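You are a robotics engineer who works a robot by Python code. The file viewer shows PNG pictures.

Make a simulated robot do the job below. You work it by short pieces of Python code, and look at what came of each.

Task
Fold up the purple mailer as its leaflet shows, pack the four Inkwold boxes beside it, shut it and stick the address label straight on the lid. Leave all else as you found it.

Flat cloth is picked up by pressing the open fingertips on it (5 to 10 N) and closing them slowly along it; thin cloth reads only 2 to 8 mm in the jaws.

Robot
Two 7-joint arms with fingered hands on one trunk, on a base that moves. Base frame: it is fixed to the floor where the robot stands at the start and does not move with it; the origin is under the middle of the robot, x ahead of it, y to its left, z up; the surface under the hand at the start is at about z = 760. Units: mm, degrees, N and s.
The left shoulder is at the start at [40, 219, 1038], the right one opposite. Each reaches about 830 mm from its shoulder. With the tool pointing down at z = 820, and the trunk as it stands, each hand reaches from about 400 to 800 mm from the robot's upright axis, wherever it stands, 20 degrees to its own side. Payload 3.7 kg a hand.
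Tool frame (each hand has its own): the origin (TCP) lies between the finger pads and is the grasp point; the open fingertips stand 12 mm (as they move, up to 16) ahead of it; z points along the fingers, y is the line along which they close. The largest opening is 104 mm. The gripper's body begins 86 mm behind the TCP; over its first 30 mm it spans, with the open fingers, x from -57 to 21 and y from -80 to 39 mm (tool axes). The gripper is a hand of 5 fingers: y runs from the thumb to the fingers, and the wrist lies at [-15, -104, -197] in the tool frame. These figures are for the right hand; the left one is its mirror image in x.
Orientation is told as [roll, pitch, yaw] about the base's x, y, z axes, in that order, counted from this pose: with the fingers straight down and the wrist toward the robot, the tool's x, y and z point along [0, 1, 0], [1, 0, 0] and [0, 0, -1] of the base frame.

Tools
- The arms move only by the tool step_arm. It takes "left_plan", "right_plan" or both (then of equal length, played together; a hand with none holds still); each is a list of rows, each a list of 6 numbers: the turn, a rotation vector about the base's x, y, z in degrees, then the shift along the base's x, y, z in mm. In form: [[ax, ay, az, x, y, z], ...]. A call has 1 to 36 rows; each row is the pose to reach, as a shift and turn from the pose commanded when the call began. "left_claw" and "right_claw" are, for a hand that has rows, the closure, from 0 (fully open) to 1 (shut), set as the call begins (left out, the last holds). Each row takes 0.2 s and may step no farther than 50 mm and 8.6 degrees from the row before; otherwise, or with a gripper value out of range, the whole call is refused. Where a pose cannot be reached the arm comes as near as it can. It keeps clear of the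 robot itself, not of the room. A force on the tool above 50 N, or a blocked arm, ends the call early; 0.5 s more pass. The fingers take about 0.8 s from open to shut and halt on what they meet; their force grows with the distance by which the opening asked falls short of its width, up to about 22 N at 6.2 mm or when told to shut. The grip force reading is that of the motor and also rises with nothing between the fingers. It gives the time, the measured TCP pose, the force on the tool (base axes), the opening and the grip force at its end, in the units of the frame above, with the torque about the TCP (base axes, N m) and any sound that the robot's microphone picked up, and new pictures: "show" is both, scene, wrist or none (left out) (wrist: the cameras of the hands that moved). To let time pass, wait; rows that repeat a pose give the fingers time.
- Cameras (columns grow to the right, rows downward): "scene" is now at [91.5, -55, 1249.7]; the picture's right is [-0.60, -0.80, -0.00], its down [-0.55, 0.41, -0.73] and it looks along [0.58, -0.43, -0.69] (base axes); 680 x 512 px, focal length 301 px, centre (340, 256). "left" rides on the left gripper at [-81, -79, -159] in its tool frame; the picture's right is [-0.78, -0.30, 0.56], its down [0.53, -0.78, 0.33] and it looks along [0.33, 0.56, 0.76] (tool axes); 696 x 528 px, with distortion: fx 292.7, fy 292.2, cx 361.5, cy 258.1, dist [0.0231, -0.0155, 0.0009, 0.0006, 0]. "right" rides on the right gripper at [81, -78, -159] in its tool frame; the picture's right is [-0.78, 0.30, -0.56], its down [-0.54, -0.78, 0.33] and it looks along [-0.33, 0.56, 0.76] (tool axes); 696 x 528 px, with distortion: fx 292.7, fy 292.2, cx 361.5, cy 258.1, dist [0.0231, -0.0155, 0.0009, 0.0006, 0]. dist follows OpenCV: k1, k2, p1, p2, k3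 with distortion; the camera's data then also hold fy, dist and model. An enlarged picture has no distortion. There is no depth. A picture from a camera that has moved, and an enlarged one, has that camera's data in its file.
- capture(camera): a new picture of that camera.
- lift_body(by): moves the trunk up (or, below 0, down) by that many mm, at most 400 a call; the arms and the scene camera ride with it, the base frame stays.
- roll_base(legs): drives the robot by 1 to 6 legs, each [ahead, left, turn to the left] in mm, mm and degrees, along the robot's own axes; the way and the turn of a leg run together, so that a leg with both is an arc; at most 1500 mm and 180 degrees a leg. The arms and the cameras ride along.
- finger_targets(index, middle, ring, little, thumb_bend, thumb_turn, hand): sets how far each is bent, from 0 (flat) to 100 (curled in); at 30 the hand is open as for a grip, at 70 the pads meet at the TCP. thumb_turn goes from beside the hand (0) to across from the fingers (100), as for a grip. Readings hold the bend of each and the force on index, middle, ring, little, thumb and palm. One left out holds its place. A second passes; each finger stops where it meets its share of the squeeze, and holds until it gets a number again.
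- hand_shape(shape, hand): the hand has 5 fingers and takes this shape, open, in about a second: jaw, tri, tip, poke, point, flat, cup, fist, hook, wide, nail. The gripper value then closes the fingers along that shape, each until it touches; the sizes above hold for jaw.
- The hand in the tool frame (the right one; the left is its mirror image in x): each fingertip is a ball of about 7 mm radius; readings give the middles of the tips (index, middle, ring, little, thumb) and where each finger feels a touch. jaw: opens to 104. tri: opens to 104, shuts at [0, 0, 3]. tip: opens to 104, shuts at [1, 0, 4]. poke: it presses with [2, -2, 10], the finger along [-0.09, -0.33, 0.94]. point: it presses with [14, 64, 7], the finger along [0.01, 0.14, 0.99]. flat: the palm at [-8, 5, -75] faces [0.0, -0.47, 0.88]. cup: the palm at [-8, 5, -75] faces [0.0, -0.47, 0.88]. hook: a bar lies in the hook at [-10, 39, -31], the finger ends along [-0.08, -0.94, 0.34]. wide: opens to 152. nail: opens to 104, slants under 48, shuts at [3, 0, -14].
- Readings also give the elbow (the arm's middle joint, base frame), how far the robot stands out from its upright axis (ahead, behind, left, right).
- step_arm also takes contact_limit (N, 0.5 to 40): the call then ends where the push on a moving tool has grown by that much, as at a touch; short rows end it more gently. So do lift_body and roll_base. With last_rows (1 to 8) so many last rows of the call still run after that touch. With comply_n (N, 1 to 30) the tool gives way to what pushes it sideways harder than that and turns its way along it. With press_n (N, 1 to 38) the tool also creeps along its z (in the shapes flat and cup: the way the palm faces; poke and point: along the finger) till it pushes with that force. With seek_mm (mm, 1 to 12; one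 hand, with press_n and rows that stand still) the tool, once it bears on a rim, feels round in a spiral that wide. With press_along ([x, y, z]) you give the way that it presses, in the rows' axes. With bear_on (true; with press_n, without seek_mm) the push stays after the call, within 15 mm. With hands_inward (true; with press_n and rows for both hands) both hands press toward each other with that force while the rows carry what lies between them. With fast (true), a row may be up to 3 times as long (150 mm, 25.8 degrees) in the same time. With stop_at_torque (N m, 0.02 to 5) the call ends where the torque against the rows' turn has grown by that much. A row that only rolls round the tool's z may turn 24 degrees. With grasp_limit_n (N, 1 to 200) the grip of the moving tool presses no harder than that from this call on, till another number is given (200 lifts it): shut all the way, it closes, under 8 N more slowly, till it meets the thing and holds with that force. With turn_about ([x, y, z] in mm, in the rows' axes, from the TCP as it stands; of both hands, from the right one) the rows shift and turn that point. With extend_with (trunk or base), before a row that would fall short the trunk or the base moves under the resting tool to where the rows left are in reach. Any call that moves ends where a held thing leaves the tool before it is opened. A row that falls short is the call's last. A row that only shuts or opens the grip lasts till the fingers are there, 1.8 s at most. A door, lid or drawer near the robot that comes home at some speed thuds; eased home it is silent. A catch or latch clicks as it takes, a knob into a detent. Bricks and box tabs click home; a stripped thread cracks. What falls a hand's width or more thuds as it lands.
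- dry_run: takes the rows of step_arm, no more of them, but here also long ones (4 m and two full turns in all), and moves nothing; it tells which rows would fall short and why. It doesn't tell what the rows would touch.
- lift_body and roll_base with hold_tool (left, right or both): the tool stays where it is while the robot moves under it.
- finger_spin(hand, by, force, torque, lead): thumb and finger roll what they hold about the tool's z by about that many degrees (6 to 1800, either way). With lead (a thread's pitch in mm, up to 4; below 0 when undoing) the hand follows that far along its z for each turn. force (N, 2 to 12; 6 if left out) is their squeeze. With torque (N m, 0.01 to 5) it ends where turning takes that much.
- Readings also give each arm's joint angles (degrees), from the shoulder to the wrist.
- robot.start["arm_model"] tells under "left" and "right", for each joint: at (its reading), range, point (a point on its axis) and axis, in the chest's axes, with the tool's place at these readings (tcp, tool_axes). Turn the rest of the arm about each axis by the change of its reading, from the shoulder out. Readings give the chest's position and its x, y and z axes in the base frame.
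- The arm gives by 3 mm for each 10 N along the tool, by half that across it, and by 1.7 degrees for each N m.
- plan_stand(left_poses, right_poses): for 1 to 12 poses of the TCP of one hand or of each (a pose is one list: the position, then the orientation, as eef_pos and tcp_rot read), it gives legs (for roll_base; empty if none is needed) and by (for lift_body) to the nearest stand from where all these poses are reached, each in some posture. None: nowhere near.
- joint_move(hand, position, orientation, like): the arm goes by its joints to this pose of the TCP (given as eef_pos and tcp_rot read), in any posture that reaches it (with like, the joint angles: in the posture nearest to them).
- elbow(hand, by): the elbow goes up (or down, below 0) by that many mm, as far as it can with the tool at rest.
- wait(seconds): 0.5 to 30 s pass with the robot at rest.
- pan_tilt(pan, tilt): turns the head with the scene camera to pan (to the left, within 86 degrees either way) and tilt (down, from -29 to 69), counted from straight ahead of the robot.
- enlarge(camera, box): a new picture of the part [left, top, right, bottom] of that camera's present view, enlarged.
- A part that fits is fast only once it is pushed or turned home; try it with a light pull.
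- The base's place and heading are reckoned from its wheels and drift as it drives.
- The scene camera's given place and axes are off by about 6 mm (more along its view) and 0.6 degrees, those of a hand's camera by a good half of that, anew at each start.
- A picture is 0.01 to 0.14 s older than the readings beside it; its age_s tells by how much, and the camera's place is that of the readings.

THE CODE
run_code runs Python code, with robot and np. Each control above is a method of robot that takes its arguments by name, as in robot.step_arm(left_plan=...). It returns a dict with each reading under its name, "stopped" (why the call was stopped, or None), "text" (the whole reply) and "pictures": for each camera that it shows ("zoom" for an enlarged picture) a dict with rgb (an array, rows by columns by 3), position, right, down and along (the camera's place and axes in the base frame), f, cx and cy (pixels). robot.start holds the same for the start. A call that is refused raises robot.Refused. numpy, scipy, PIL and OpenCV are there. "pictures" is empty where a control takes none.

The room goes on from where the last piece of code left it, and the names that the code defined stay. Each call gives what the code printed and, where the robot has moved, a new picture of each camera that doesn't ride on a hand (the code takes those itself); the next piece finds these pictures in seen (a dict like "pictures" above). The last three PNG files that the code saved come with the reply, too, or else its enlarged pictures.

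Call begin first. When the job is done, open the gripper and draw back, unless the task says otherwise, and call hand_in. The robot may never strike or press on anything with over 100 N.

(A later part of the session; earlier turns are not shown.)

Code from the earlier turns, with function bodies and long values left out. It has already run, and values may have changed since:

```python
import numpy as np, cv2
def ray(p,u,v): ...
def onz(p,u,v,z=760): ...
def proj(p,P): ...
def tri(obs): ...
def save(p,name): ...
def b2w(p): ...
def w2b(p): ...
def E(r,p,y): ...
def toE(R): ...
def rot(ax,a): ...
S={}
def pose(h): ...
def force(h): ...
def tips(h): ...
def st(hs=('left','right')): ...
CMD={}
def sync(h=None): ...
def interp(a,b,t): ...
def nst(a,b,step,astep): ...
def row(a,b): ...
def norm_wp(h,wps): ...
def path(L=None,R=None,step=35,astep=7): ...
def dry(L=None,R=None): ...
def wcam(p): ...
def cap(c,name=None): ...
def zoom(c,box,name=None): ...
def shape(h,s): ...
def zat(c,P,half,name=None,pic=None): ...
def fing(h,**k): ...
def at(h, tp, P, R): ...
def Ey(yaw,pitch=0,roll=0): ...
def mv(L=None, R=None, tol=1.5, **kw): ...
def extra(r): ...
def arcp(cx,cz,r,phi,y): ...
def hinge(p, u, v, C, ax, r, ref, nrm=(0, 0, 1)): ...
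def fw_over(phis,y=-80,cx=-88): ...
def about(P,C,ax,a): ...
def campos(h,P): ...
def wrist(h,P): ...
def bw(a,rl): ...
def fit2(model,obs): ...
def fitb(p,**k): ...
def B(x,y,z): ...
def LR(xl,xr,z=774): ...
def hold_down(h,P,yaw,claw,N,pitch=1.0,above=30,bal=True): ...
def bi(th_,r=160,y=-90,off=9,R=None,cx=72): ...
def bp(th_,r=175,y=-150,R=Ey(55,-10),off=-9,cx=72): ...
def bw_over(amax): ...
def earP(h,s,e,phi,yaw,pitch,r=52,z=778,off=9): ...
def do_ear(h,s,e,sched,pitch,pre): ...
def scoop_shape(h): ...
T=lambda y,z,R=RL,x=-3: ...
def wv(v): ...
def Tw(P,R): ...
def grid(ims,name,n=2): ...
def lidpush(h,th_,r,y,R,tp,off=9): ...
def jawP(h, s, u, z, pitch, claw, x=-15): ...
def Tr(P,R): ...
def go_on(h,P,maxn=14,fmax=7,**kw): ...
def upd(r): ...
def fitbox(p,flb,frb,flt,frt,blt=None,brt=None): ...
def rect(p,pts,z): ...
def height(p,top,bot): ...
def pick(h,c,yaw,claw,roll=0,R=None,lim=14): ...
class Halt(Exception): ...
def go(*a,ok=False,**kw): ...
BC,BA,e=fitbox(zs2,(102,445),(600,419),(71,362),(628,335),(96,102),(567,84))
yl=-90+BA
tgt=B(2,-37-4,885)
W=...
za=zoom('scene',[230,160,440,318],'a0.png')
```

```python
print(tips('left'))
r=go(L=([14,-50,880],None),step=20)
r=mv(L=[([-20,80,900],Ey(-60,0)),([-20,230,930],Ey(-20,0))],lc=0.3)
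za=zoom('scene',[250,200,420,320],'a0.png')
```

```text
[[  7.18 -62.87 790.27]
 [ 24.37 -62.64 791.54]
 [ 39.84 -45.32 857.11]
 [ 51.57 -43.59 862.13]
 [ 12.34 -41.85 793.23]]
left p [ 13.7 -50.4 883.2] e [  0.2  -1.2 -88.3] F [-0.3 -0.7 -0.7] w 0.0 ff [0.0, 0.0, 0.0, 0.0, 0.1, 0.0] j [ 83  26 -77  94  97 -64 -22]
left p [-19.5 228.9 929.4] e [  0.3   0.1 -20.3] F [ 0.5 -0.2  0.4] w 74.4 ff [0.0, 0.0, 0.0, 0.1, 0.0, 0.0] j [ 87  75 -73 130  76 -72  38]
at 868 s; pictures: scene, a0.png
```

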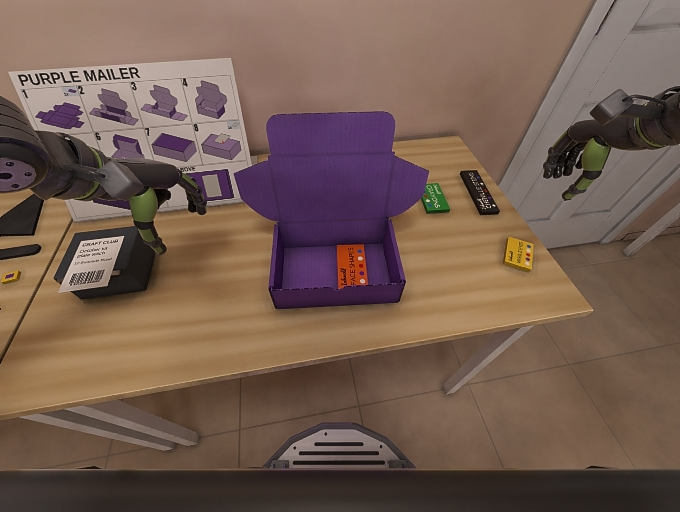

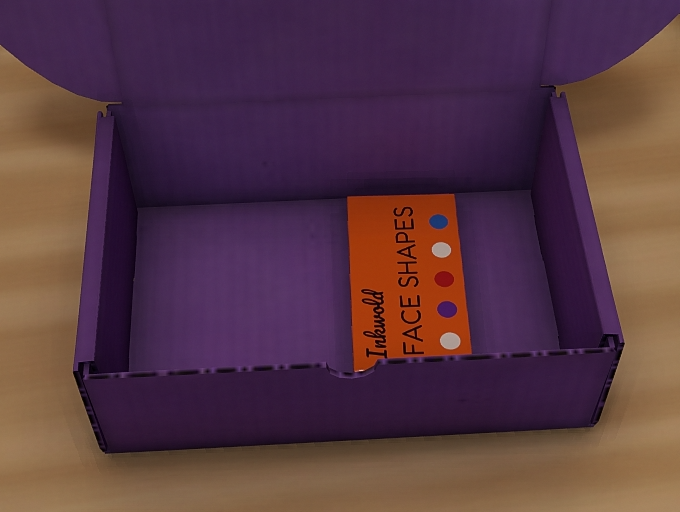

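```python
def toB(P):
    P=np.array(P,float);a=np.radians(BA);d=P[:2]-np.array(BC)[:2]
    return np.array([d[0]*np.cos(a)+d[1]*np.sin(a),-d[0]*np.sin(a)+d[1]*np.cos(a),P[2]]).round(1)
print(fitbox(za,(105,452),(596,426),(74,374),(624,346),(104,104),(560,86)))
for uv in [(347,196),(455,194),(354,370),(471,354)]: print(toB(onz(za,*uv,775)))
for uv in [(137,208),(531,190),(130,370),(559,349)]: print('floor',toB(onz(za,*uv,763)))
print(S.keys())
zb=zoom('scene',[400,150,560,270],'a1.png')
```

```text
[[-70.5, 100.9], [-62.4, -131.0], [-72.6, 101.4], [-64.4, -131.4], [84.7, 105.5], [91.8, -123.7]]
(array([ 10.42, -12.14]), np.float64(1.9985320713622063), np.float64(3.373323297413279))
[ 62.1  -5.2 775. ]
[ 60.1 -62.8 775. ]
[-46.3  -2.8 775. ]
[-40.6 -59.6 775. ]
floor [ 70.5 108.4 763. ]
floor [  70.5 -106.5  763. ]
floor [-32.3 106.2 763. ]
floor [ -32.7 -105.2  763. ]
dict_keys(['stopped', 'text', 'time', 'left_eef_pos', 'left_tcp_rot', 'left_contact_force', 'left_wrist_torque', 'left_gripper_width', 'left_grasp_force', 'left_shape', 'left_bend', 'left_finger forces', 'left_fingertips', 'left_joint angles', 'left_elbow', 'right_eef_pos', 'right_tcp_rot', 'right_contact_force', 'right_wrist_torque', 'right_gripper_width', 'right_grasp_force', 'right_shape', 'right_bend', 'right_finger forces', 'right_fingertips', 'right_joint angles', 'right_elbow', 'trunk travel left (down, up)', 'robot x, y, heading', 'stands out', 'chest position', 'chest axes', 'head pan, tilt', "left joints allow a turn about the tool's z of", "right joints allow a turn about the tool's z of", 'left_mean force', 'right_mean force', 'left_touch', 'stopped in row 5 (left hand)', 'left_still pressing with', 'right_touch', 'stopped in row 9 (right hand)', 'stopped in row 4 (right hand)', 'stopped in row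 5 (right hand)', 'stopped in row 6 (right hand)', 'stopped in row 7 (right hand)', 'stopped in row 10 (right hand)', 'right hand out of reach, approached as far as the arm can', 'stopped in row 4 (left hand)', 'stopped in row 7 (left hand)', 'stopped in row 3 (left hand)', 'stopped in row 8 (right hand)', 'stopped in row 9 (left hand)', 'right_still pressing with', 'stopped in row 11 (left hand)', 'stopped in row 8 (left hand)', 'stopped in row 12 (left hand)', 'stopped in row 3 (right hand)', 'heard', 'stopped in row 2 (right hand)', 'stopped in row 1 (right hand)', 'stopped in row 10 (left hand)'])
at 868 s; pictures: a1.png
```

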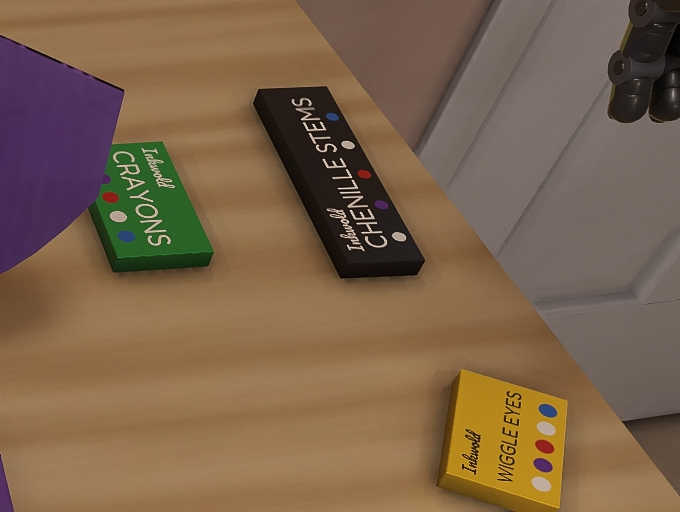

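```python
print(S['stands out'], S['chest position'])
shape('right','tri')
dry(R=[([40,-401,772],Ey(64,-1)),([40,-401,890],Ey(64,-1)),(B(2,41,890),Ey(92,-1)),(B(2,41,775),Ey(92,-1))])
r=mv(R=([40,-401,850],Ey(64,-1)),rc=0.3)
za=zat('right',[40,-401,770],75,'a0.png')
zb=zat('scene',[40,-401,770],35,'a1.png')
```

```text
[575.0, 396.0, 589.0, 585.0] [42.4, -293.8, 1067.9]
every row is in reach
right fingertips at the last pose, as now bent (base frame): [[462.0, -450.0, 772.0], [480.0, -455.0, 772.0], [460.0, -521.0, 825.0], [469.0, -528.0, 831.0], [412.0, -552.0, 773.0]]
right p [  39.  -401.8  849.6] e [ 0.  -0.7 63.6] F [-0.4  0.3  0.9] w 71.6 ff [0.1, 0.0, 0.0, 0.0, 0.0, 0.1] j [ 76  70 -75  80 118 -71 -61]
at 872 s; pictures: scene, a0.png, a1.png
```

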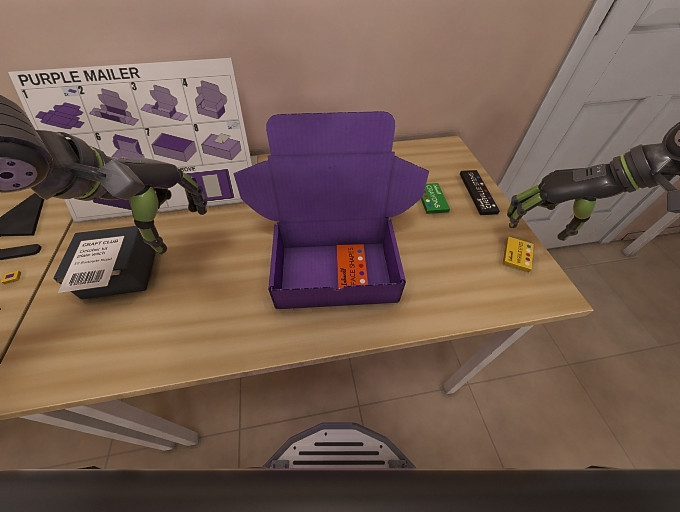

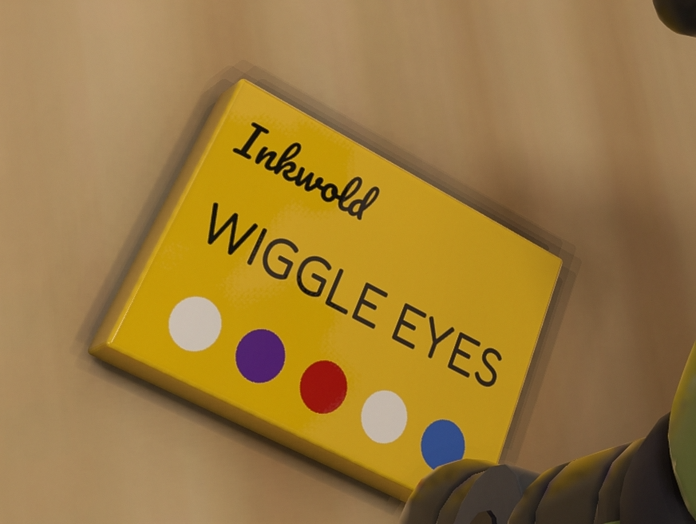

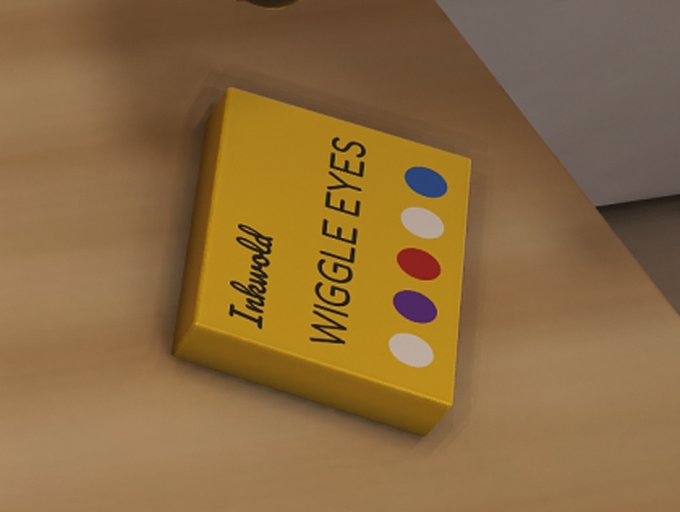

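```python
for a,b in [((241,79),(196,322)),((562,260),(229,87)),((107,345),(452,404))]:
    print(tri([(za,*a),(zb,*b)]), onz(za,*a,770.5), onz(zb,*b,770.5))
c1=(onz(za,562,260,770.5)+onz(za,107,345,770.5))/2; print(c1)
print(rect(zb,[(196,322),(229,87),(471,158),(452,404)],770.5))
def seat(h,c,yaw,claw,pitch=-1.0,roll=0):
    K=lambda w:{('L' if h=='left' else 'R'):w}
    ck={('lc' if h=='left' else 'rc'):claw}
    R=Ey(yaw,pitch,roll)
    mv(**K(([c[0],c[1],792],R)),**ck,quiet=True,step=20,hold=1)
    r=go(**K(([c[0],c[1],765],R)),step=3,contact_limit=3,quiet=True)
    r=go(**K((None,)),hold=3,press_n=4,quiet=True)
    st(h);print(tips(h))
seat('right',c1,64.3,0.33)
za=cap('right','a0.png')
```

```text
(array([  22.97, -364.59,  766.82]), [3.2283189204288067, 3.2283189204289213]) [  18.32 -367.12  770.5 ] [  24.01 -361.95  770.5 ]
(array([  93.83, -398.41,  763.48]), [1.5969794778780118, 1.596979477878141]) [  87.27 -400.    770.5 ] [  89.81 -393.44  770.5 ]
(array([   1.05, -412.34,  765.19]), [3.8980672393394054, 3.898067239339344]) [  -4.14 -414.56  770.5 ] [   1.56 -407.46  770.5 ]
[  41.56 -407.28  770.5 ]
(array([  45.8, -400.6]), np.float64(73.2), np.float64(50.9), np.float64(-25.7))
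right p [  42.2 -405.1  773.1] e [-0.3 -1.2 64.2] F [ 0.2 -1.4  3.7] w 71.3 ff [0.0, 0.0, 0.0, 0.0, 4.0, 0.0] j [ 70  67 -80  75 121 -63 -71]
[[  52.94 -363.7   770.03]
 [  68.2  -370.96  769.93]
 [  61.32 -423.53  828.07]
 [  70.16 -429.3   834.7 ]
 [  23.23 -443.75  769.3 ]]
at 877 s; pictures: scene, a0.png
```

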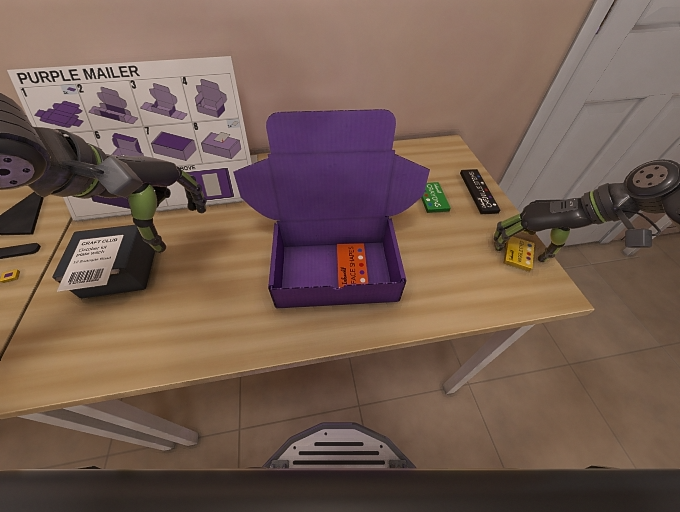

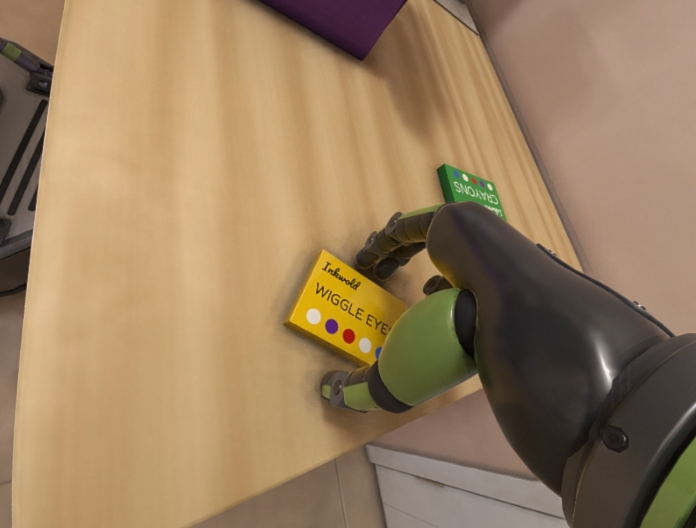

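```python
r=go(R=(None,Ey(64.3,-0.4)),hold=3,press_n=4)
r=go(R=(None,),rc=1.0,hold=6,press_n=4,grasp_limit_n=7)
print(tips('right'))
r=go(R=(CMD['right'][0]+[0,0,6],None),step=3,hold=1)
for i in range(4):
    r=upd(robot.wait(seconds=1.5));print(S['time'],S['right_touch'],S['right_gripper_width'],S['right_finger forces'],S['right_fingertips'][0],S['right_fingertips'][4],S['right_mean force'])
za=zat('scene',[42,-403,775],35,'a0.png')
zb=zat('right',[42,-403,775],90,'a1.png')
```

```text
>> right_touch: [-, [-12.0, 41.0, 12.2], -, -, [4.1, -47.0, 10.7]]
right p [  43.  -405.7  772. ] e [ 0.1 -0.3 64.5] F [-1.   0.1  3.2] w 69.0 ff [0.0, 2.9, 0.1, 0.0, 0.8, 0.0] j [ 71  67 -80  74 120 -64 -70]
  >> right_touch: [[8.8, 21.8, 4.9], [-10.2, 23.6, 7.0], -, -, [1.0, -32.8, 6.1]]
right p [  42.8 -405.7  771.8] e [ 0.1 -0.2 64.5] F [-0.3 -0.2  4.5] w 46.2 ff [3.7, 3.9, 0.0, 0.0, 8.8, 0.0] j [ 71  67 -80  74 120 -64 -70]
[[  46.35 -376.9   768.11]
 [  61.74 -384.58  768.08]
 [  63.03 -422.77  830.13]
 [  72.49 -428.75  836.81]
 [  27.89 -437.9   768.18]]
  >> right_touch: [[8.3, 22.6, 4.5], [-7.7, 22.7, 3.5], -, -, [0.4, -29.0, 2.7]]
right p [  43.  -405.5  775.5] e [ 0.1 -0.3 64.7] F [0.7 0.3 0.5] w 45.6 ff [3.6, 3.2, 0.0, 0.0, 6.9, 0.0] j [ 71  67 -80  75 120 -64 -70]
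882.4 [[9.9, 22.0, 3.7], [-7.8, 21.9, 4.6], None, None, [0.4, -30.4, 3.3]] 45.6 [3.8, 3.3, 0.0, 0.1, 7.0, 0.0] [9.0, 27.2, 3.5] [0.0, -34.9, 2.6] [0.2, 0.09, -0.1]
883.9 [[9.0, 22.2, 4.1], [-9.2, 22.0, 3.6], None, None, [-0.3, -30.5, 3.0]] 45.6 [3.7, 3.1, 0.0, 0.0, 7.0, 0.0] [9.0, 27.2, 3.5] [0.0, -34.9, 2.6] [-0.01, -0.1, -0.26]
885.4 [[8.9, 21.5, 3.4], [-7.8, 21.8, 4.6], None, None, [0.6, -30.1, 3.9]] 45.6 [3.7, 3.1, 0.1, 0.0, 7.0, 0.1] [9.0, 27.2, 3.5] [0.0, -34.9, 2.6] [-0.08, -0.09, -0.27]
886.9 [[9.3, 22.2, 3.8], [-9.5, 20.9, 3.2], None, None, [1.3, -29.6, 2.5]] 46.0 [3.8, 3.6, 0.0, 0.1, 7.5, 0.0] [9.0, 27.2, 3.5] [1.1, -35.7, 3.1] [-0.05, 0.13, -0.24]
at 887 s; pictures: scene, a0.png, a1.png
```

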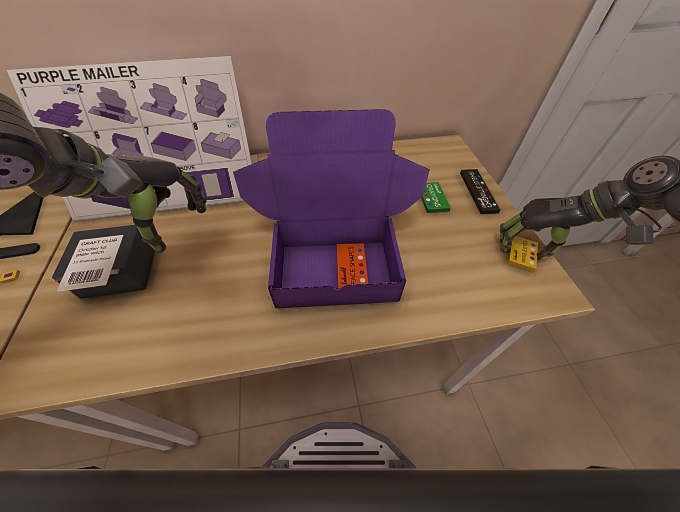

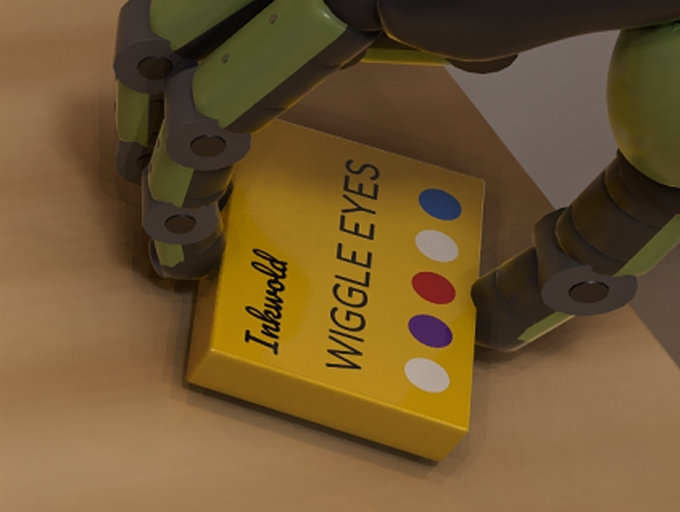

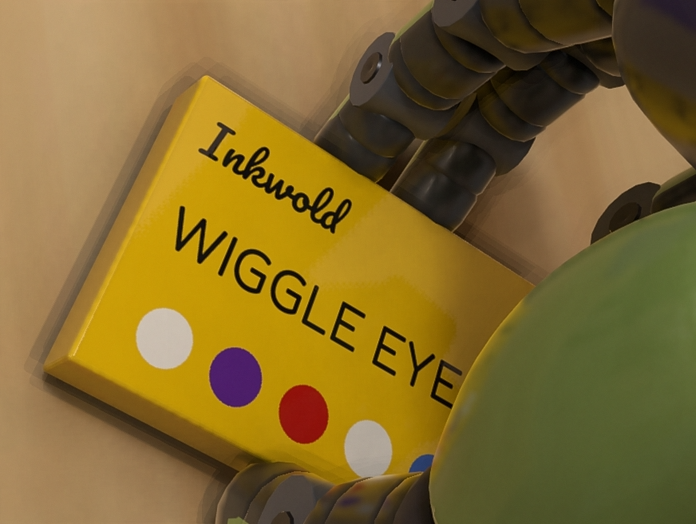

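```python
r=go(R=(CMD['right'][0]+[0,0,-4],None),step=2,quiet=True)
r=go(R=(None,),rc=0.42,hold=3,quiet=True)
r=go(R=(None,),hold=3,press_n=4)
r=go(R=(None,),rc=1.0,hold=4,press_n=4,grasp_limit_n=7)
f=S['right_finger forces']
assert f[0]>1.5 and f[1]>1.5 and f[4]>4
p=pose('right')[0]
R1=Ey(92,-0.3)
r=go(R=[(p+[0,0,8],None),(p+[0,0,35],None),([25,-350,862],Ey(72,-0.3)),(B(-25,-170,866),R1),(B(-20,-20,866),R1),(B(2,39.5,862),R1)],step=42,astep=8)
sync('right')
r=go(R=[(B(2,39.5,850),R1),(B(2,39.5,786),R1)],step=22)
sync('right')
r=go(R=(B(2,39.5,770),R1),step=4,contact_limit=2.5)
print(toB(pose('right')[0]))
za=zoom('scene',[250,200,420,320],'a0.png')
```

```text
>> right_touch: [-, [-10.9, 36.6, 12.5], -, -, [3.1, -44.0, 11.7]]
right p [  42.  -407.4  772.2] e [ 0.  -0.4 64.6] F [-0.7  0.2  5. ] w 61.8 ff [0.0, 3.3, 0.0, 0.0, 1.3, 0.1] j [ 71  67 -80  74 120 -64 -70]
  >> right_touch: [[10.4, 23.7, 5.3], [-9.8, 24.1, 5.7], -, -, [0.7, -32.2, 4.2]]
right p [  41.9 -407.5  771.9] e [ 0.  -0.3 64.6] F [-0.4 -1.1  4.5] w 46.6 ff [3.9, 3.3, 0.0, 0.1, 7.5, 0.1] j [ 71  67 -80  74 120 -64 -70]
  >> right_touch: [[7.5, 22.6, 4.1], [-9.3, 23.1, 3.9], -, -, [0.3, -28.9, 2.8]]
right p [ 10.9  28.1 859.9] e [ 0.3 -0.5 91.8] F [ 0.5  0.1 -0.6] w 46.5 ff [3.6, 2.9, 0.0, 0.0, 6.5, 0.0] j [ 85  22 -84  90 103 -60 -30]
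  >> right_touch: [[8.3, 21.4, 4.4], [-9.1, 23.2, 4.2], -, -, [0.8, -29.3, 3.0]]
right p [  8.9  28.8 786.4] e [-0.2 -0.3 91.8] F [-0.5 -0.1 -0.4] w 46.5 ff [3.6, 2.8, 0.1, 0.0, 6.5, 0.0] j [ 77  22 -88  89  97 -54 -33]
  >> right_touch: [[8.1, 21.6, 3.9], [-8.2, 22.8, 4.3], -, -, [-0.8, -29.8, 2.8]]
right p [  9.2  27.6 774.8] e [-0.2 -0.3 92.2] F [ 1.  -0.9  0.6] w 46.2 ff [3.7, 2.8, 0.0, 0.0, 7.4, 0.0] j [ 76  21 -88  87  97 -54 -35]
STOPPED: stopped in row 5 (right hand): the force on the tool changed by as much as was asked; the commanded pose now lies on the row's line, as far along as the tool got
[  1.6  39.6 774.8]
at 899 s; pictures: scene, a0.png
```

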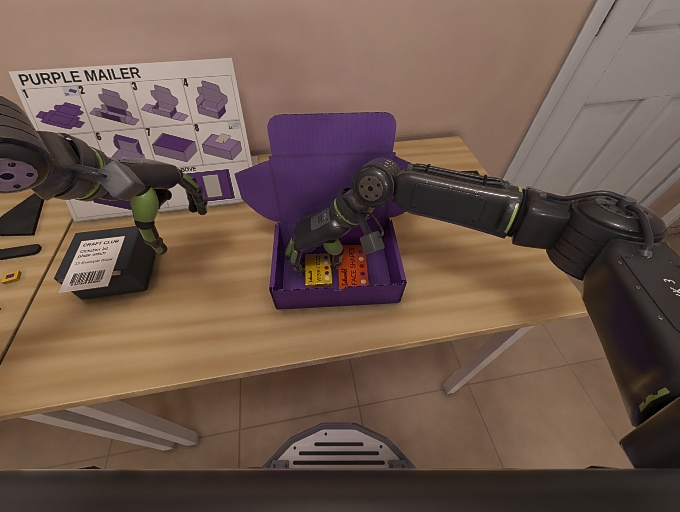

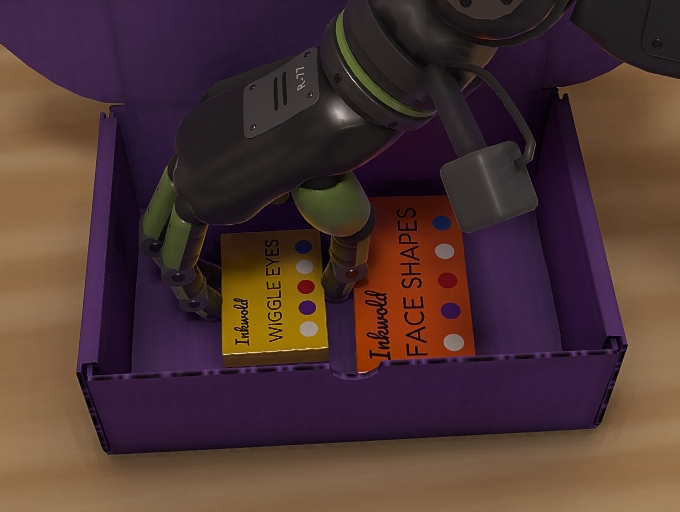

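```python
r=go(R=(None,),rc=0.5,hold=3)
r=go(R=[(CMD['right'][0]+[0,0,15],None)],step=5,quiet=True)
r=go(R=[(B(0,38,880),None),(B(-30,-40,900),Ey(80,0)),([-20,-260,920],Ey(60,0))],step=35,quiet=True)
st()
za=zoom('scene',[250,200,420,320],'a0.png')
print(S['robot x, y, heading'],S['stands out'])
```

```text
>> right_touch: [-, [-12.9, 28.3, 12.2], -, -, [2.0, -44.5, 7.7]]
right p [  9.   27.5 774.8] e [-0.2 -0.4 92.3] F [-0.1  0.5  0.3] w 51.2 ff [0.0, 0.6, 0.1, 0.1, 0.4, 0.1] j [ 76  21 -88  87  97 -54 -35]
left p [-19.1 228.1 928.6] e [  0.2   0.1 -20.3] F [-0.4 -0.1 -0.3] w 74.4 ff [0.0, 0.0, 0.1, 0.0, 0.1, 0.1] j [ 87  75 -74 130  75 -71  38]
right p [ -18.  -261.4  916.4] e [ 0.1  0.1 60.2] F [ 0.4 -0.6 -0.2] w 52.2 ff [0.1, 0.0, 0.0, 0.0, 0.0, 0.1] j [ 83  71 -73 112 105 -66 -23]
[40.6, -294.9, -33.7] [495.0, 394.0, 589.0, 583.0]
at 905 s; pictures: scene, a0.png
```

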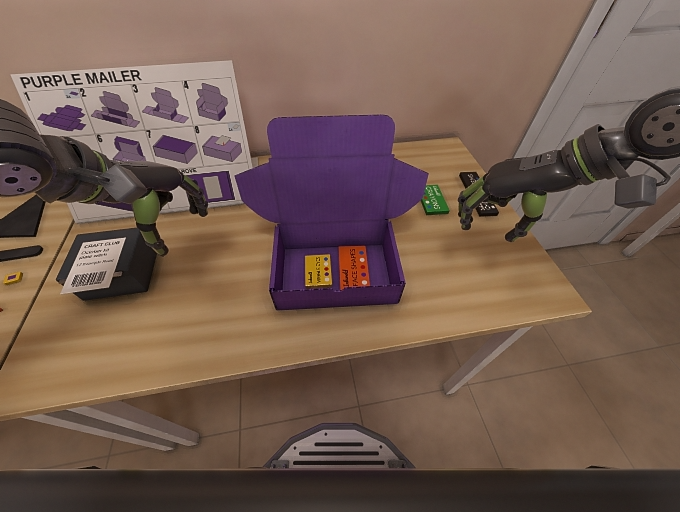

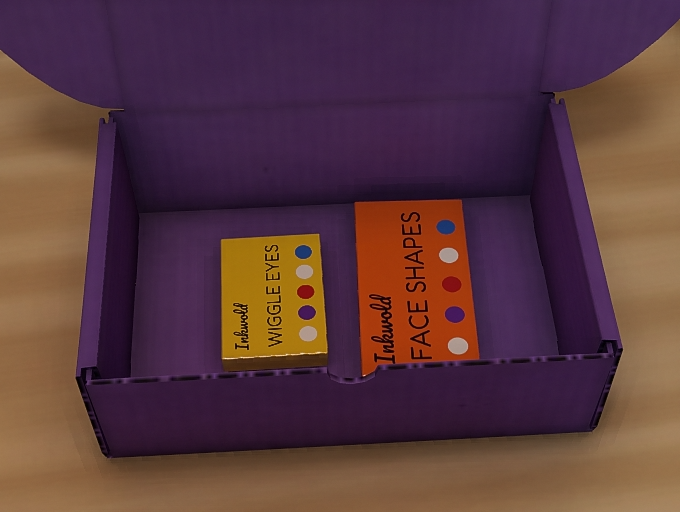

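```python
p=cap('scene')
print('leg',onz(p,452,390,0),'table corner',onz(p,591,313,760),onz(p,340,362,760),onz(p,482,138,760))
for z in (150,200,250,300): print(z,onz(p,340,424,z),onz(p,268,466,z),onz(p,412,466,z))
print(p['position'])
def basew():
    x,y,h=S['robot x, y, heading']; P=b2w([x,y,0]); return P[0],P[1],h+32.3
print(basew())
```

```text
leg [ -37.93 -464.62    0.  ] table corner [ -90.2  -489.36  760.  ] [-170.23  -15.96  760.  ] [ 509.21 -472.66  760.  ]
150 [-169.47  -15.96  150.  ] [-277.66  207.13  150.  ] [-288.35 -233.53  150.  ]
200 [-177.13  -15.77  200.  ] [-280.49  197.37  200.  ] [-290.7  -223.65  200.  ]
250 [-184.78  -15.59  250.  ] [-283.32  187.61  250.  ] [-293.05 -213.77  250.  ]
300 [-192.43  -15.41  300.  ] [-286.15  177.85  300.  ] [-295.41 -203.89  300.  ]
[-341.17  -11.84 1271.9 ]
(np.float64(-440.6641438881901), np.float64(-11.08522851764852), -1.4000000000000057)
at 905 s; pictures: none, as the robot has not moved
```

```python
r=mv(L=([-50,230,950],Ey(-20,0)),R=([-40,-400,930],Ey(50,0)),quiet=True)
r=upd(robot.roll_base(legs=[[0,0,16],[-20,-190,0]]));print(r['stopped'],basew())
sync('left');sync('right');st()
upd(robot.pan_tilt(pan=-15,tilt=48))
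dry(R=[([220,-256,850],Ey(94,-.4)),([220,-256,772],Ey(94,-.4)),([244,-378,850],Ey(92.5,-.4)),([244,-378,772],Ey(92.5,-.4)),([100,-330,866],Ey(60,-.4)),(B(-30,-150,866),Ey(20,-.4)),(B(8,0,866),Ey(2,-.4)),(B(8,0,787),Ey(2,-.4))])
```

```text
None (np.float64(-411.10771257148184), np.float64(-199.3185607620221), 14.799999999999997)
left p [-104.1  138.3  950.6] e [-0.1 -0.  -3.6] F [ 0.5  0.4 -0.4] w 74.4 ff [0.0, 0.1, 0.1, 0.0, 0.0, 0.1] j [ 89  79 -71 135  80 -74  40]
right p [  82.9 -462.4  929.3] e [ 0.  -0.3 66.4] F [ 0.5 -0.3 -0.3] w 52.2 ff [0.1, 0.1, 0.1, 0.0, 0.0, 0.0] j [ 79  87 -69 104 114 -70 -37]
every row is in reach
right fingertips at the last pose, as now bent (base frame): [[461.0, -548.0, 783.0], [452.0, -564.0, 783.0], [409.0, -557.0, 842.0], [403.0, -566.0, 849.0], [399.0, -522.0, 784.0]]
at 913 s; pictures: scene
```

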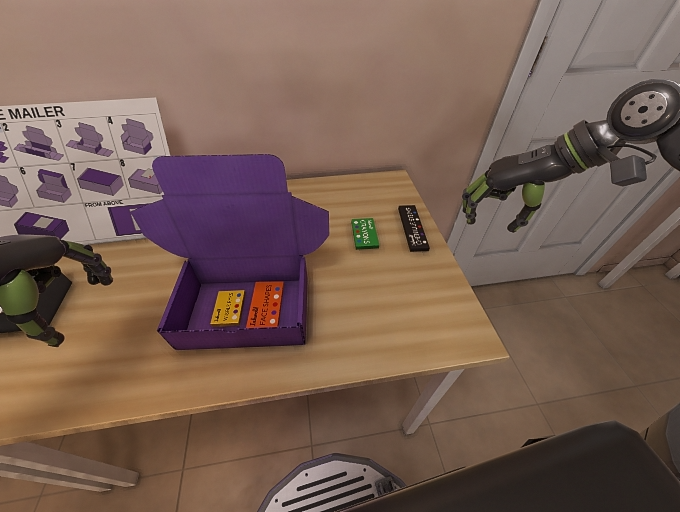

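```python
za=zoom('scene',[335,190,445,273],'a0.png')
zb=zoom('scene',[145,235,325,370],'a1.png')
r=mv(R=([244,-378,860],Ey(92.5,-.4)),rc=0.38)
zc=zat('right',[244,-378,770],130,'a2.png')
```

```text
right p [ 244.1 -377.8  859.8] e [-0.4 -0.2 92.4] F [ 0.  -0.4  0.2] w 62.9 ff [0.0, 0.0, 0.0, 0.0, 0.0, 0.1] j [ 81  42 -70  41 112 -87 -80]
at 916 s; pictures: scene, a0.png, a1.png, a2.png
```

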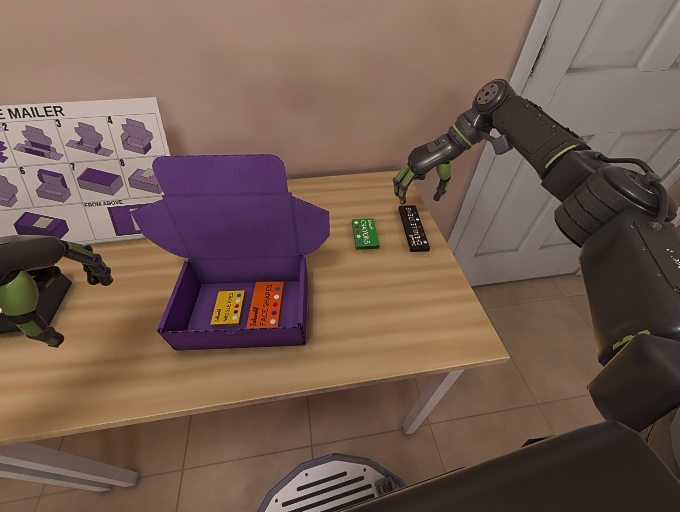

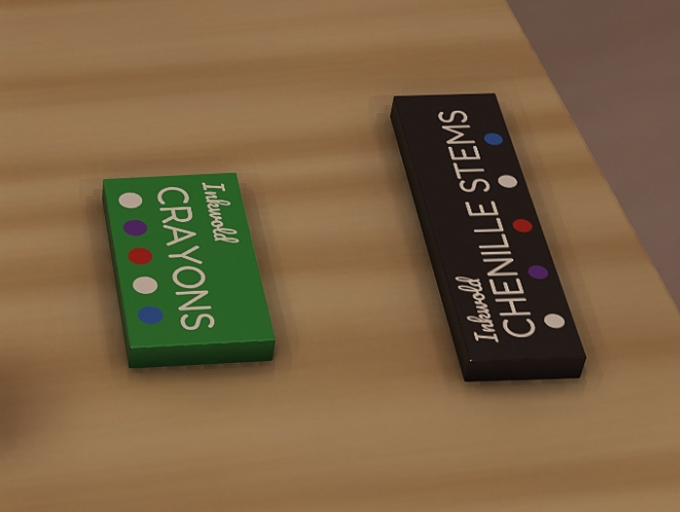

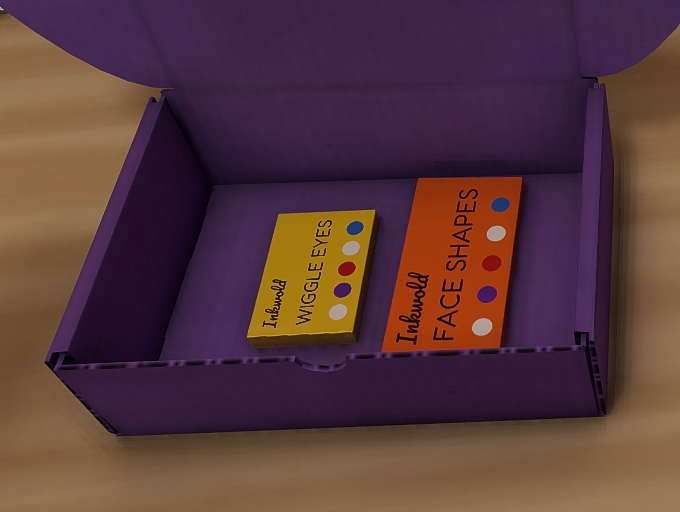

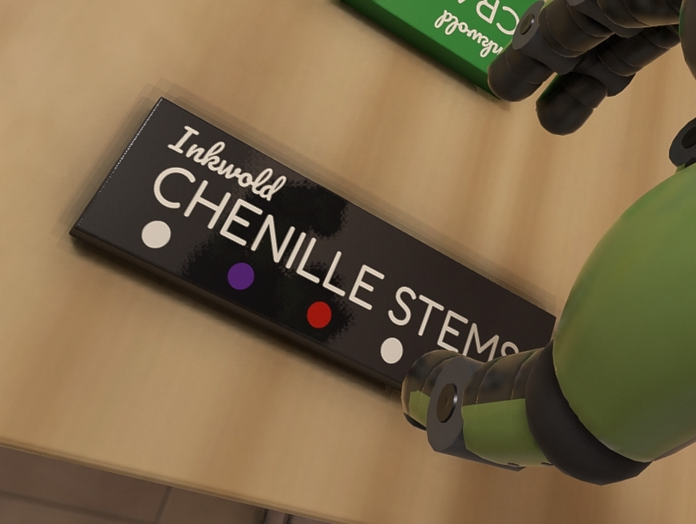

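```python
print('black',rect(za,[(394,96),(495,93),(586,357),(469,361)],772))
print('green',rect(za,[(103,179),(236,173),(275,341),(128,348)],771))
print(onz(za,469,361,772),onz(zc,162,97,772));print(onz(za,586,357,772),onz(zc,76,228,772))
print(onz(zc,555,317,772))
print(fitbox(zb,(117,435),(606,414),(45,365),(596,344),(150,98),(606,80)))
print([onz(zb,*uv,763).round(1) for uv in [(213,186),(582,174)]],[onz(zb,*uv,834).round(1) for uv in [(60,367),(584,347),(175,90),(582,78)]])
```

```text
black (array([ 250.2, -377.1]), np.float64(158.0), np.float64(44.2), np.float64(2.7))
green (array([ 228.4, -255.4]), np.float64(97.2), np.float64(55.7), np.float64(4.3))
[ 170.23 -358.7   772.  ] [ 165.39 -363.6   772.  ]
[ 172.26 -403.01  772.  ] [ 168.02 -408.6   772.  ]
[ 326.14 -355.63  772.  ]
[[-70.9, 101.7], [-60.5, -131.1], [-73.0, 102.3], [-63.2, -133.2], [79.1, 109.7], [91.4, -125.8]]
(array([  9.81, -11.55]), np.float64(2.651428251228459), np.float64(3.2659658488262835))
[array([ 75.4, 100.2, 763. ]), array([  83.7, -106.7,  763. ])] [array([-73.9,  95.4, 834. ]), array([ -64.6, -128.1,  834. ]), array([ 84.7,  98.5, 834. ]), array([  92.9, -113. ,  834. ])]
at 916 s; pictures: none, as the robot has not moved
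```

```python
seat('right',[246.5,-379],92.7,0.38,pitch=-0.4)
za=cap('right','a0.png')
```

```text
right p [ 247.  -379.5  771.2] e [-0.3 -0.4 92.5] F [-0.5 -0.4  3.7] w 64.2 ff [0.1, 2.4, 0.0, 0.0, 1.4, 0.0] j [ 73  37 -68  33 110 -82 -89]
[[ 236.86 -341.11  767.53]
 [ 254.54 -340.34  767.52]
 [ 271.55 -386.25  826.57]
 [ 282.95 -386.8   833.33]
 [ 248.72 -420.37  768.21]]
at 921 s; pictures: scene, a0.png
```

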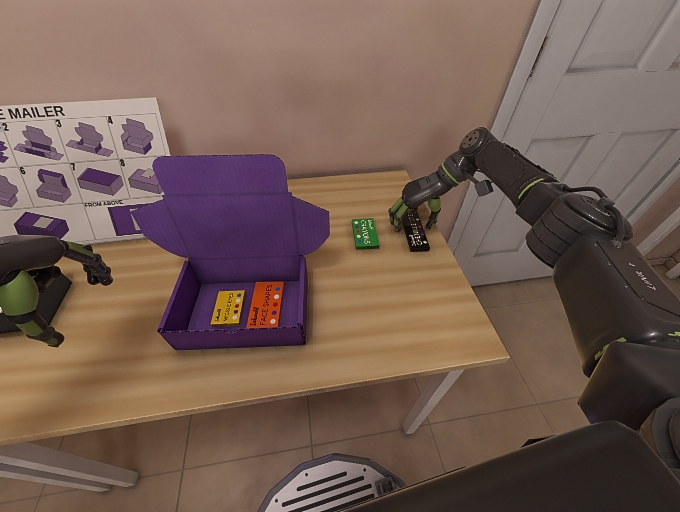

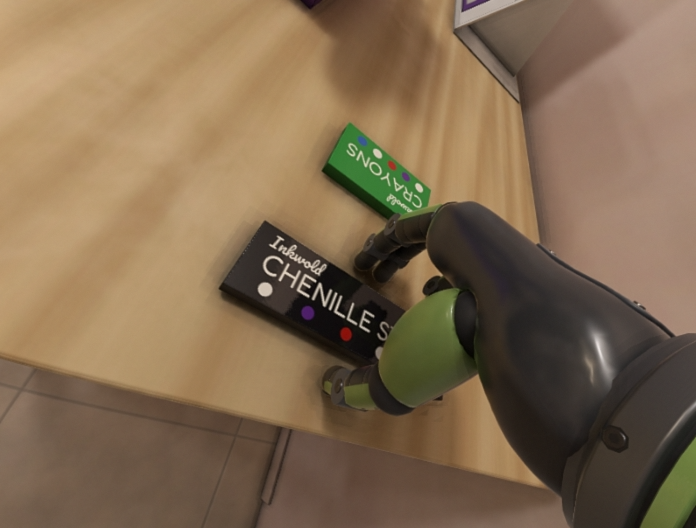

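```python
r=go(R=(None,),rc=1.0,hold=4,press_n=4,grasp_limit_n=7)
f=S['right_finger forces']
assert f[0]>1.5 and f[1]>1.5 and f[4]>4
p=pose('right')[0]
r=go(R=(p+[0,0,12],None),step=6)
za=zoom('scene',[375,185,465,253],'a0.png')
zb=cap('right','a1.png')
```

```text
>> right_touch: [[6.4, 23.4, 9.6], [-11.6, 19.5, 8.5], -, -, [3.4, -38.3, 10.6]]
right p [ 245.6 -377.8  772.1] e [-0.1 -0.1 92.6] F [ 0.1 -0.3  3.5] w 41.7 ff [0.9, 1.1, 0.0, 0.0, 3.3, 0.1] j [ 73  37 -68  33 110 -82 -89]
Traceback (most recent call last):
  File "code150", line 3, in <module>
    assert f[0]>1.5 and f[1]>1.5 and f[4]>4
           ^^^^^^^^^^^^^^^^^^^^^^^^^^^^^^^^
AssertionError
at 922 s; pictures: scene
```

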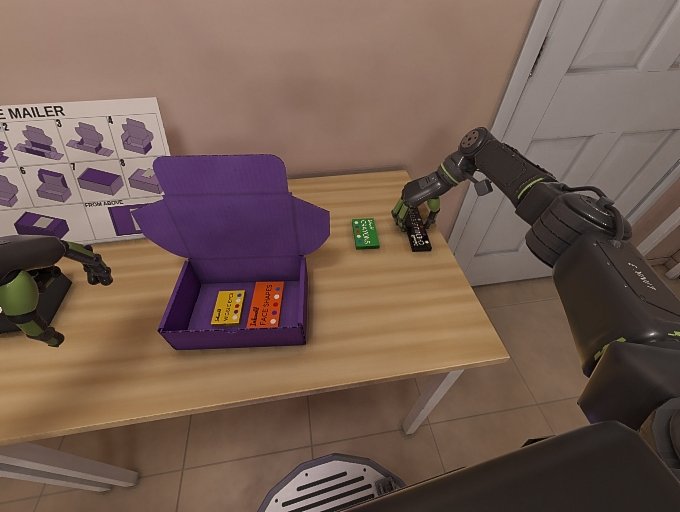

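```python
r=go(R=(None,),rc=1.0,hold=3,press_n=4,grasp_limit_n=7)
f=S['right_finger forces'];print(tips('right'))
assert f[0]>1.5 and f[1]>1.5 and f[4]>4
p=pose('right')[0]
r=go(R=(p+[0,0,12],None),step=6)
za=zoom('scene',[375,185,465,253],'a0.png')
zb=cap('right','a1.png')
```

```text
>> right_touch: [[7.7, 19.9, 8.2], [-8.1, 17.2, 4.0], -, -, [0.2, -30.3, 4.7]]
right p [ 245.4 -377.6  772.5] e [-0.2 -0.3 92.5] F [-0.7  1.1  3.5] w 37.7 ff [6.1, 3.6, 0.1, 0.0, 8.0, 0.0] j [ 73  37 -68  33 110 -82 -89]
[[ 236.79 -355.81  768.29]
 [ 252.49 -355.33  768.84]
 [ 270.6  -383.51  835.55]
 [ 282.69 -383.41  840.89]
 [ 246.66 -412.24  768.92]]
  >> right_touch: [[7.9, 16.2, 4.2], [-7.4, 17.1, 3.7], -, -, [0.4, -27.9, 2.8]]
right p [ 246.1 -379.4  781.2] e [-0.1 -0.2 92.5] F [ 0.1  0.1 -0.1] w 36.9 ff [3.5, 3.7, 0.1, 0.0, 7.3, 0.0] j [ 73  38 -68  35 110 -83 -87]
at 924 s; pictures: scene, a0.png, a1.png
```

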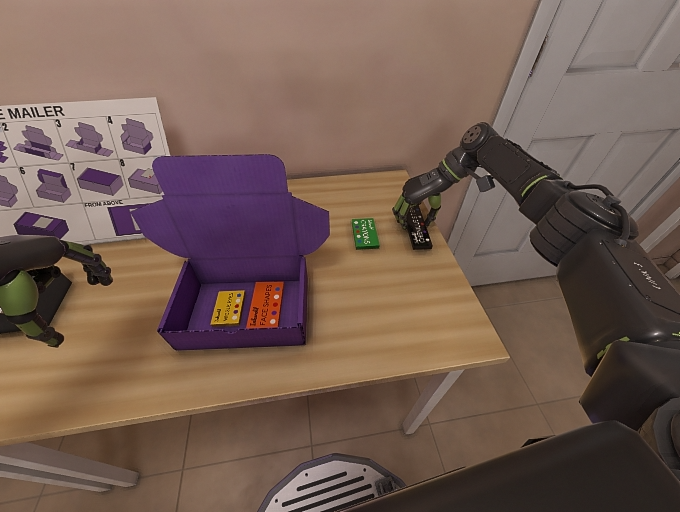

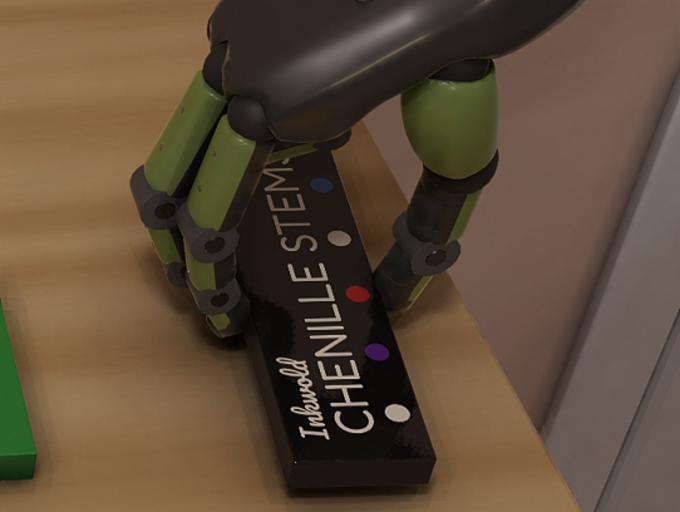

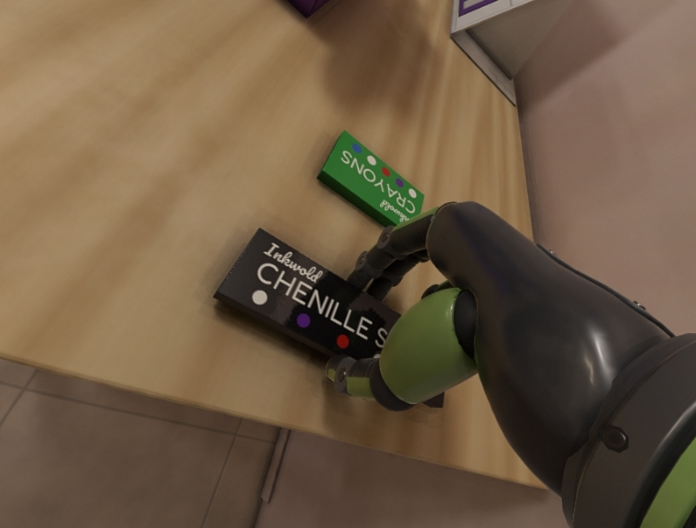

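```python
R1=Ey(2.3,-0.3)
r=go(R=[([225,-378,797],Ey(86,-.3)),([110,-345,800],Ey(55,-.3)),([20,-300,835],Ey(25,-.3)),([-15,-260,868],Ey(12,-.3)),(B(-15,-150,870),R1),(B(0,-30,868),R1),(B(10,0,862),R1)],step=42,astep=8.2)
sync('right')
r=go(R=[(B(10,0,850),R1),(B(10,0,799),R1)],step=20)
sync('right')
r=go(R=(B(10,0,780),R1),step=4,contact_limit=2.5)
print(toB(pose('right')[0]))
za=zoom('scene',[145,235,325,370],'a0.png')
```

```text
right p [ 101.2 -339.   802.6] e [ 0.1 -0.6 51.3] F [-0.3 -0.2 -0.6] w 16.4 ff [0.0, 0.1, 0.0, 0.1, 0.0, 0.0] j [ 61  72 -70 113  76 -49   4]
STOPPED: stopped in row 7 (right hand): the held thing left the tool; the commanded pose is now the measured one
Traceback (most recent call last):
  File "code152", line 2, in <module>
    r=go(R=[([225,-378,797],Ey(86,-.3)),([110,-345,800],Ey(55,-.3)),([20,-300,835],Ey(25,-.3)),([-15,-260,868],Ey(12,-.3)),(B(-15,-150,870),R1),(B(0,-30,868),R1),(B(10,0,862),R1)],step=42,astep=8.2)
  File "code126", line 8, in go
    raise Halt(s)
Halt: stopped in row 7 (right hand): the held thing left the tool; the commanded pose is now the measured one
at 926 s; pictures: scene
```

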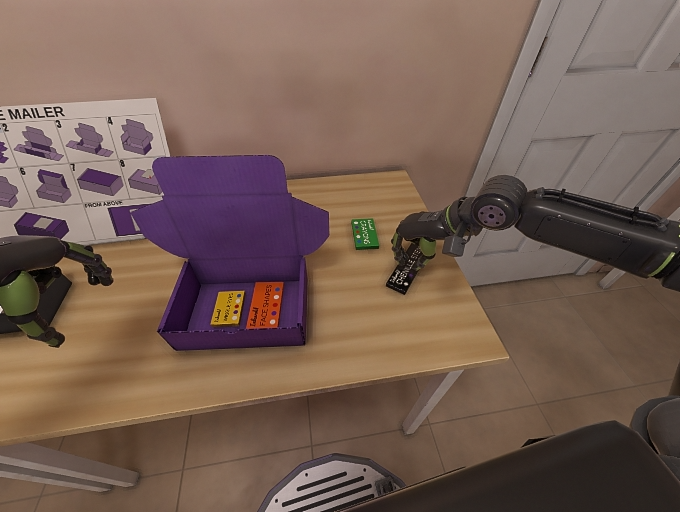

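```python
r=mv(R=([105,-345,870],None),quiet=True)
shape('right','nail')
r=go(R=(None,),rc=0.48,hold=3);print(S['right_fingertips'])
za=zat('scene',[115,-345,770],50,'a0.png')
zb=zat('right',[115,-345,770],140,'a1.png')
```

```text
right p [ 105.5 -345.7  869.8] e [ 0.1 -0.6 51.4] F [ 0.1  0.8 -0.3] w 54.2 ff [0.0, 0.0, 0.0, 0.1, 0.0, 0.0] j [ 68  73 -65 113  84 -58   3]
[[-0.6, 34.0, -9.7], [-9.1, -4.1, -47.2], [-25.4, -7.9, -56.2], [-35.8, -8.0, -61.1], [-0.3, -33.5, -10.5]]
at 931 s; pictures: scene, a0.png, a1.png
```

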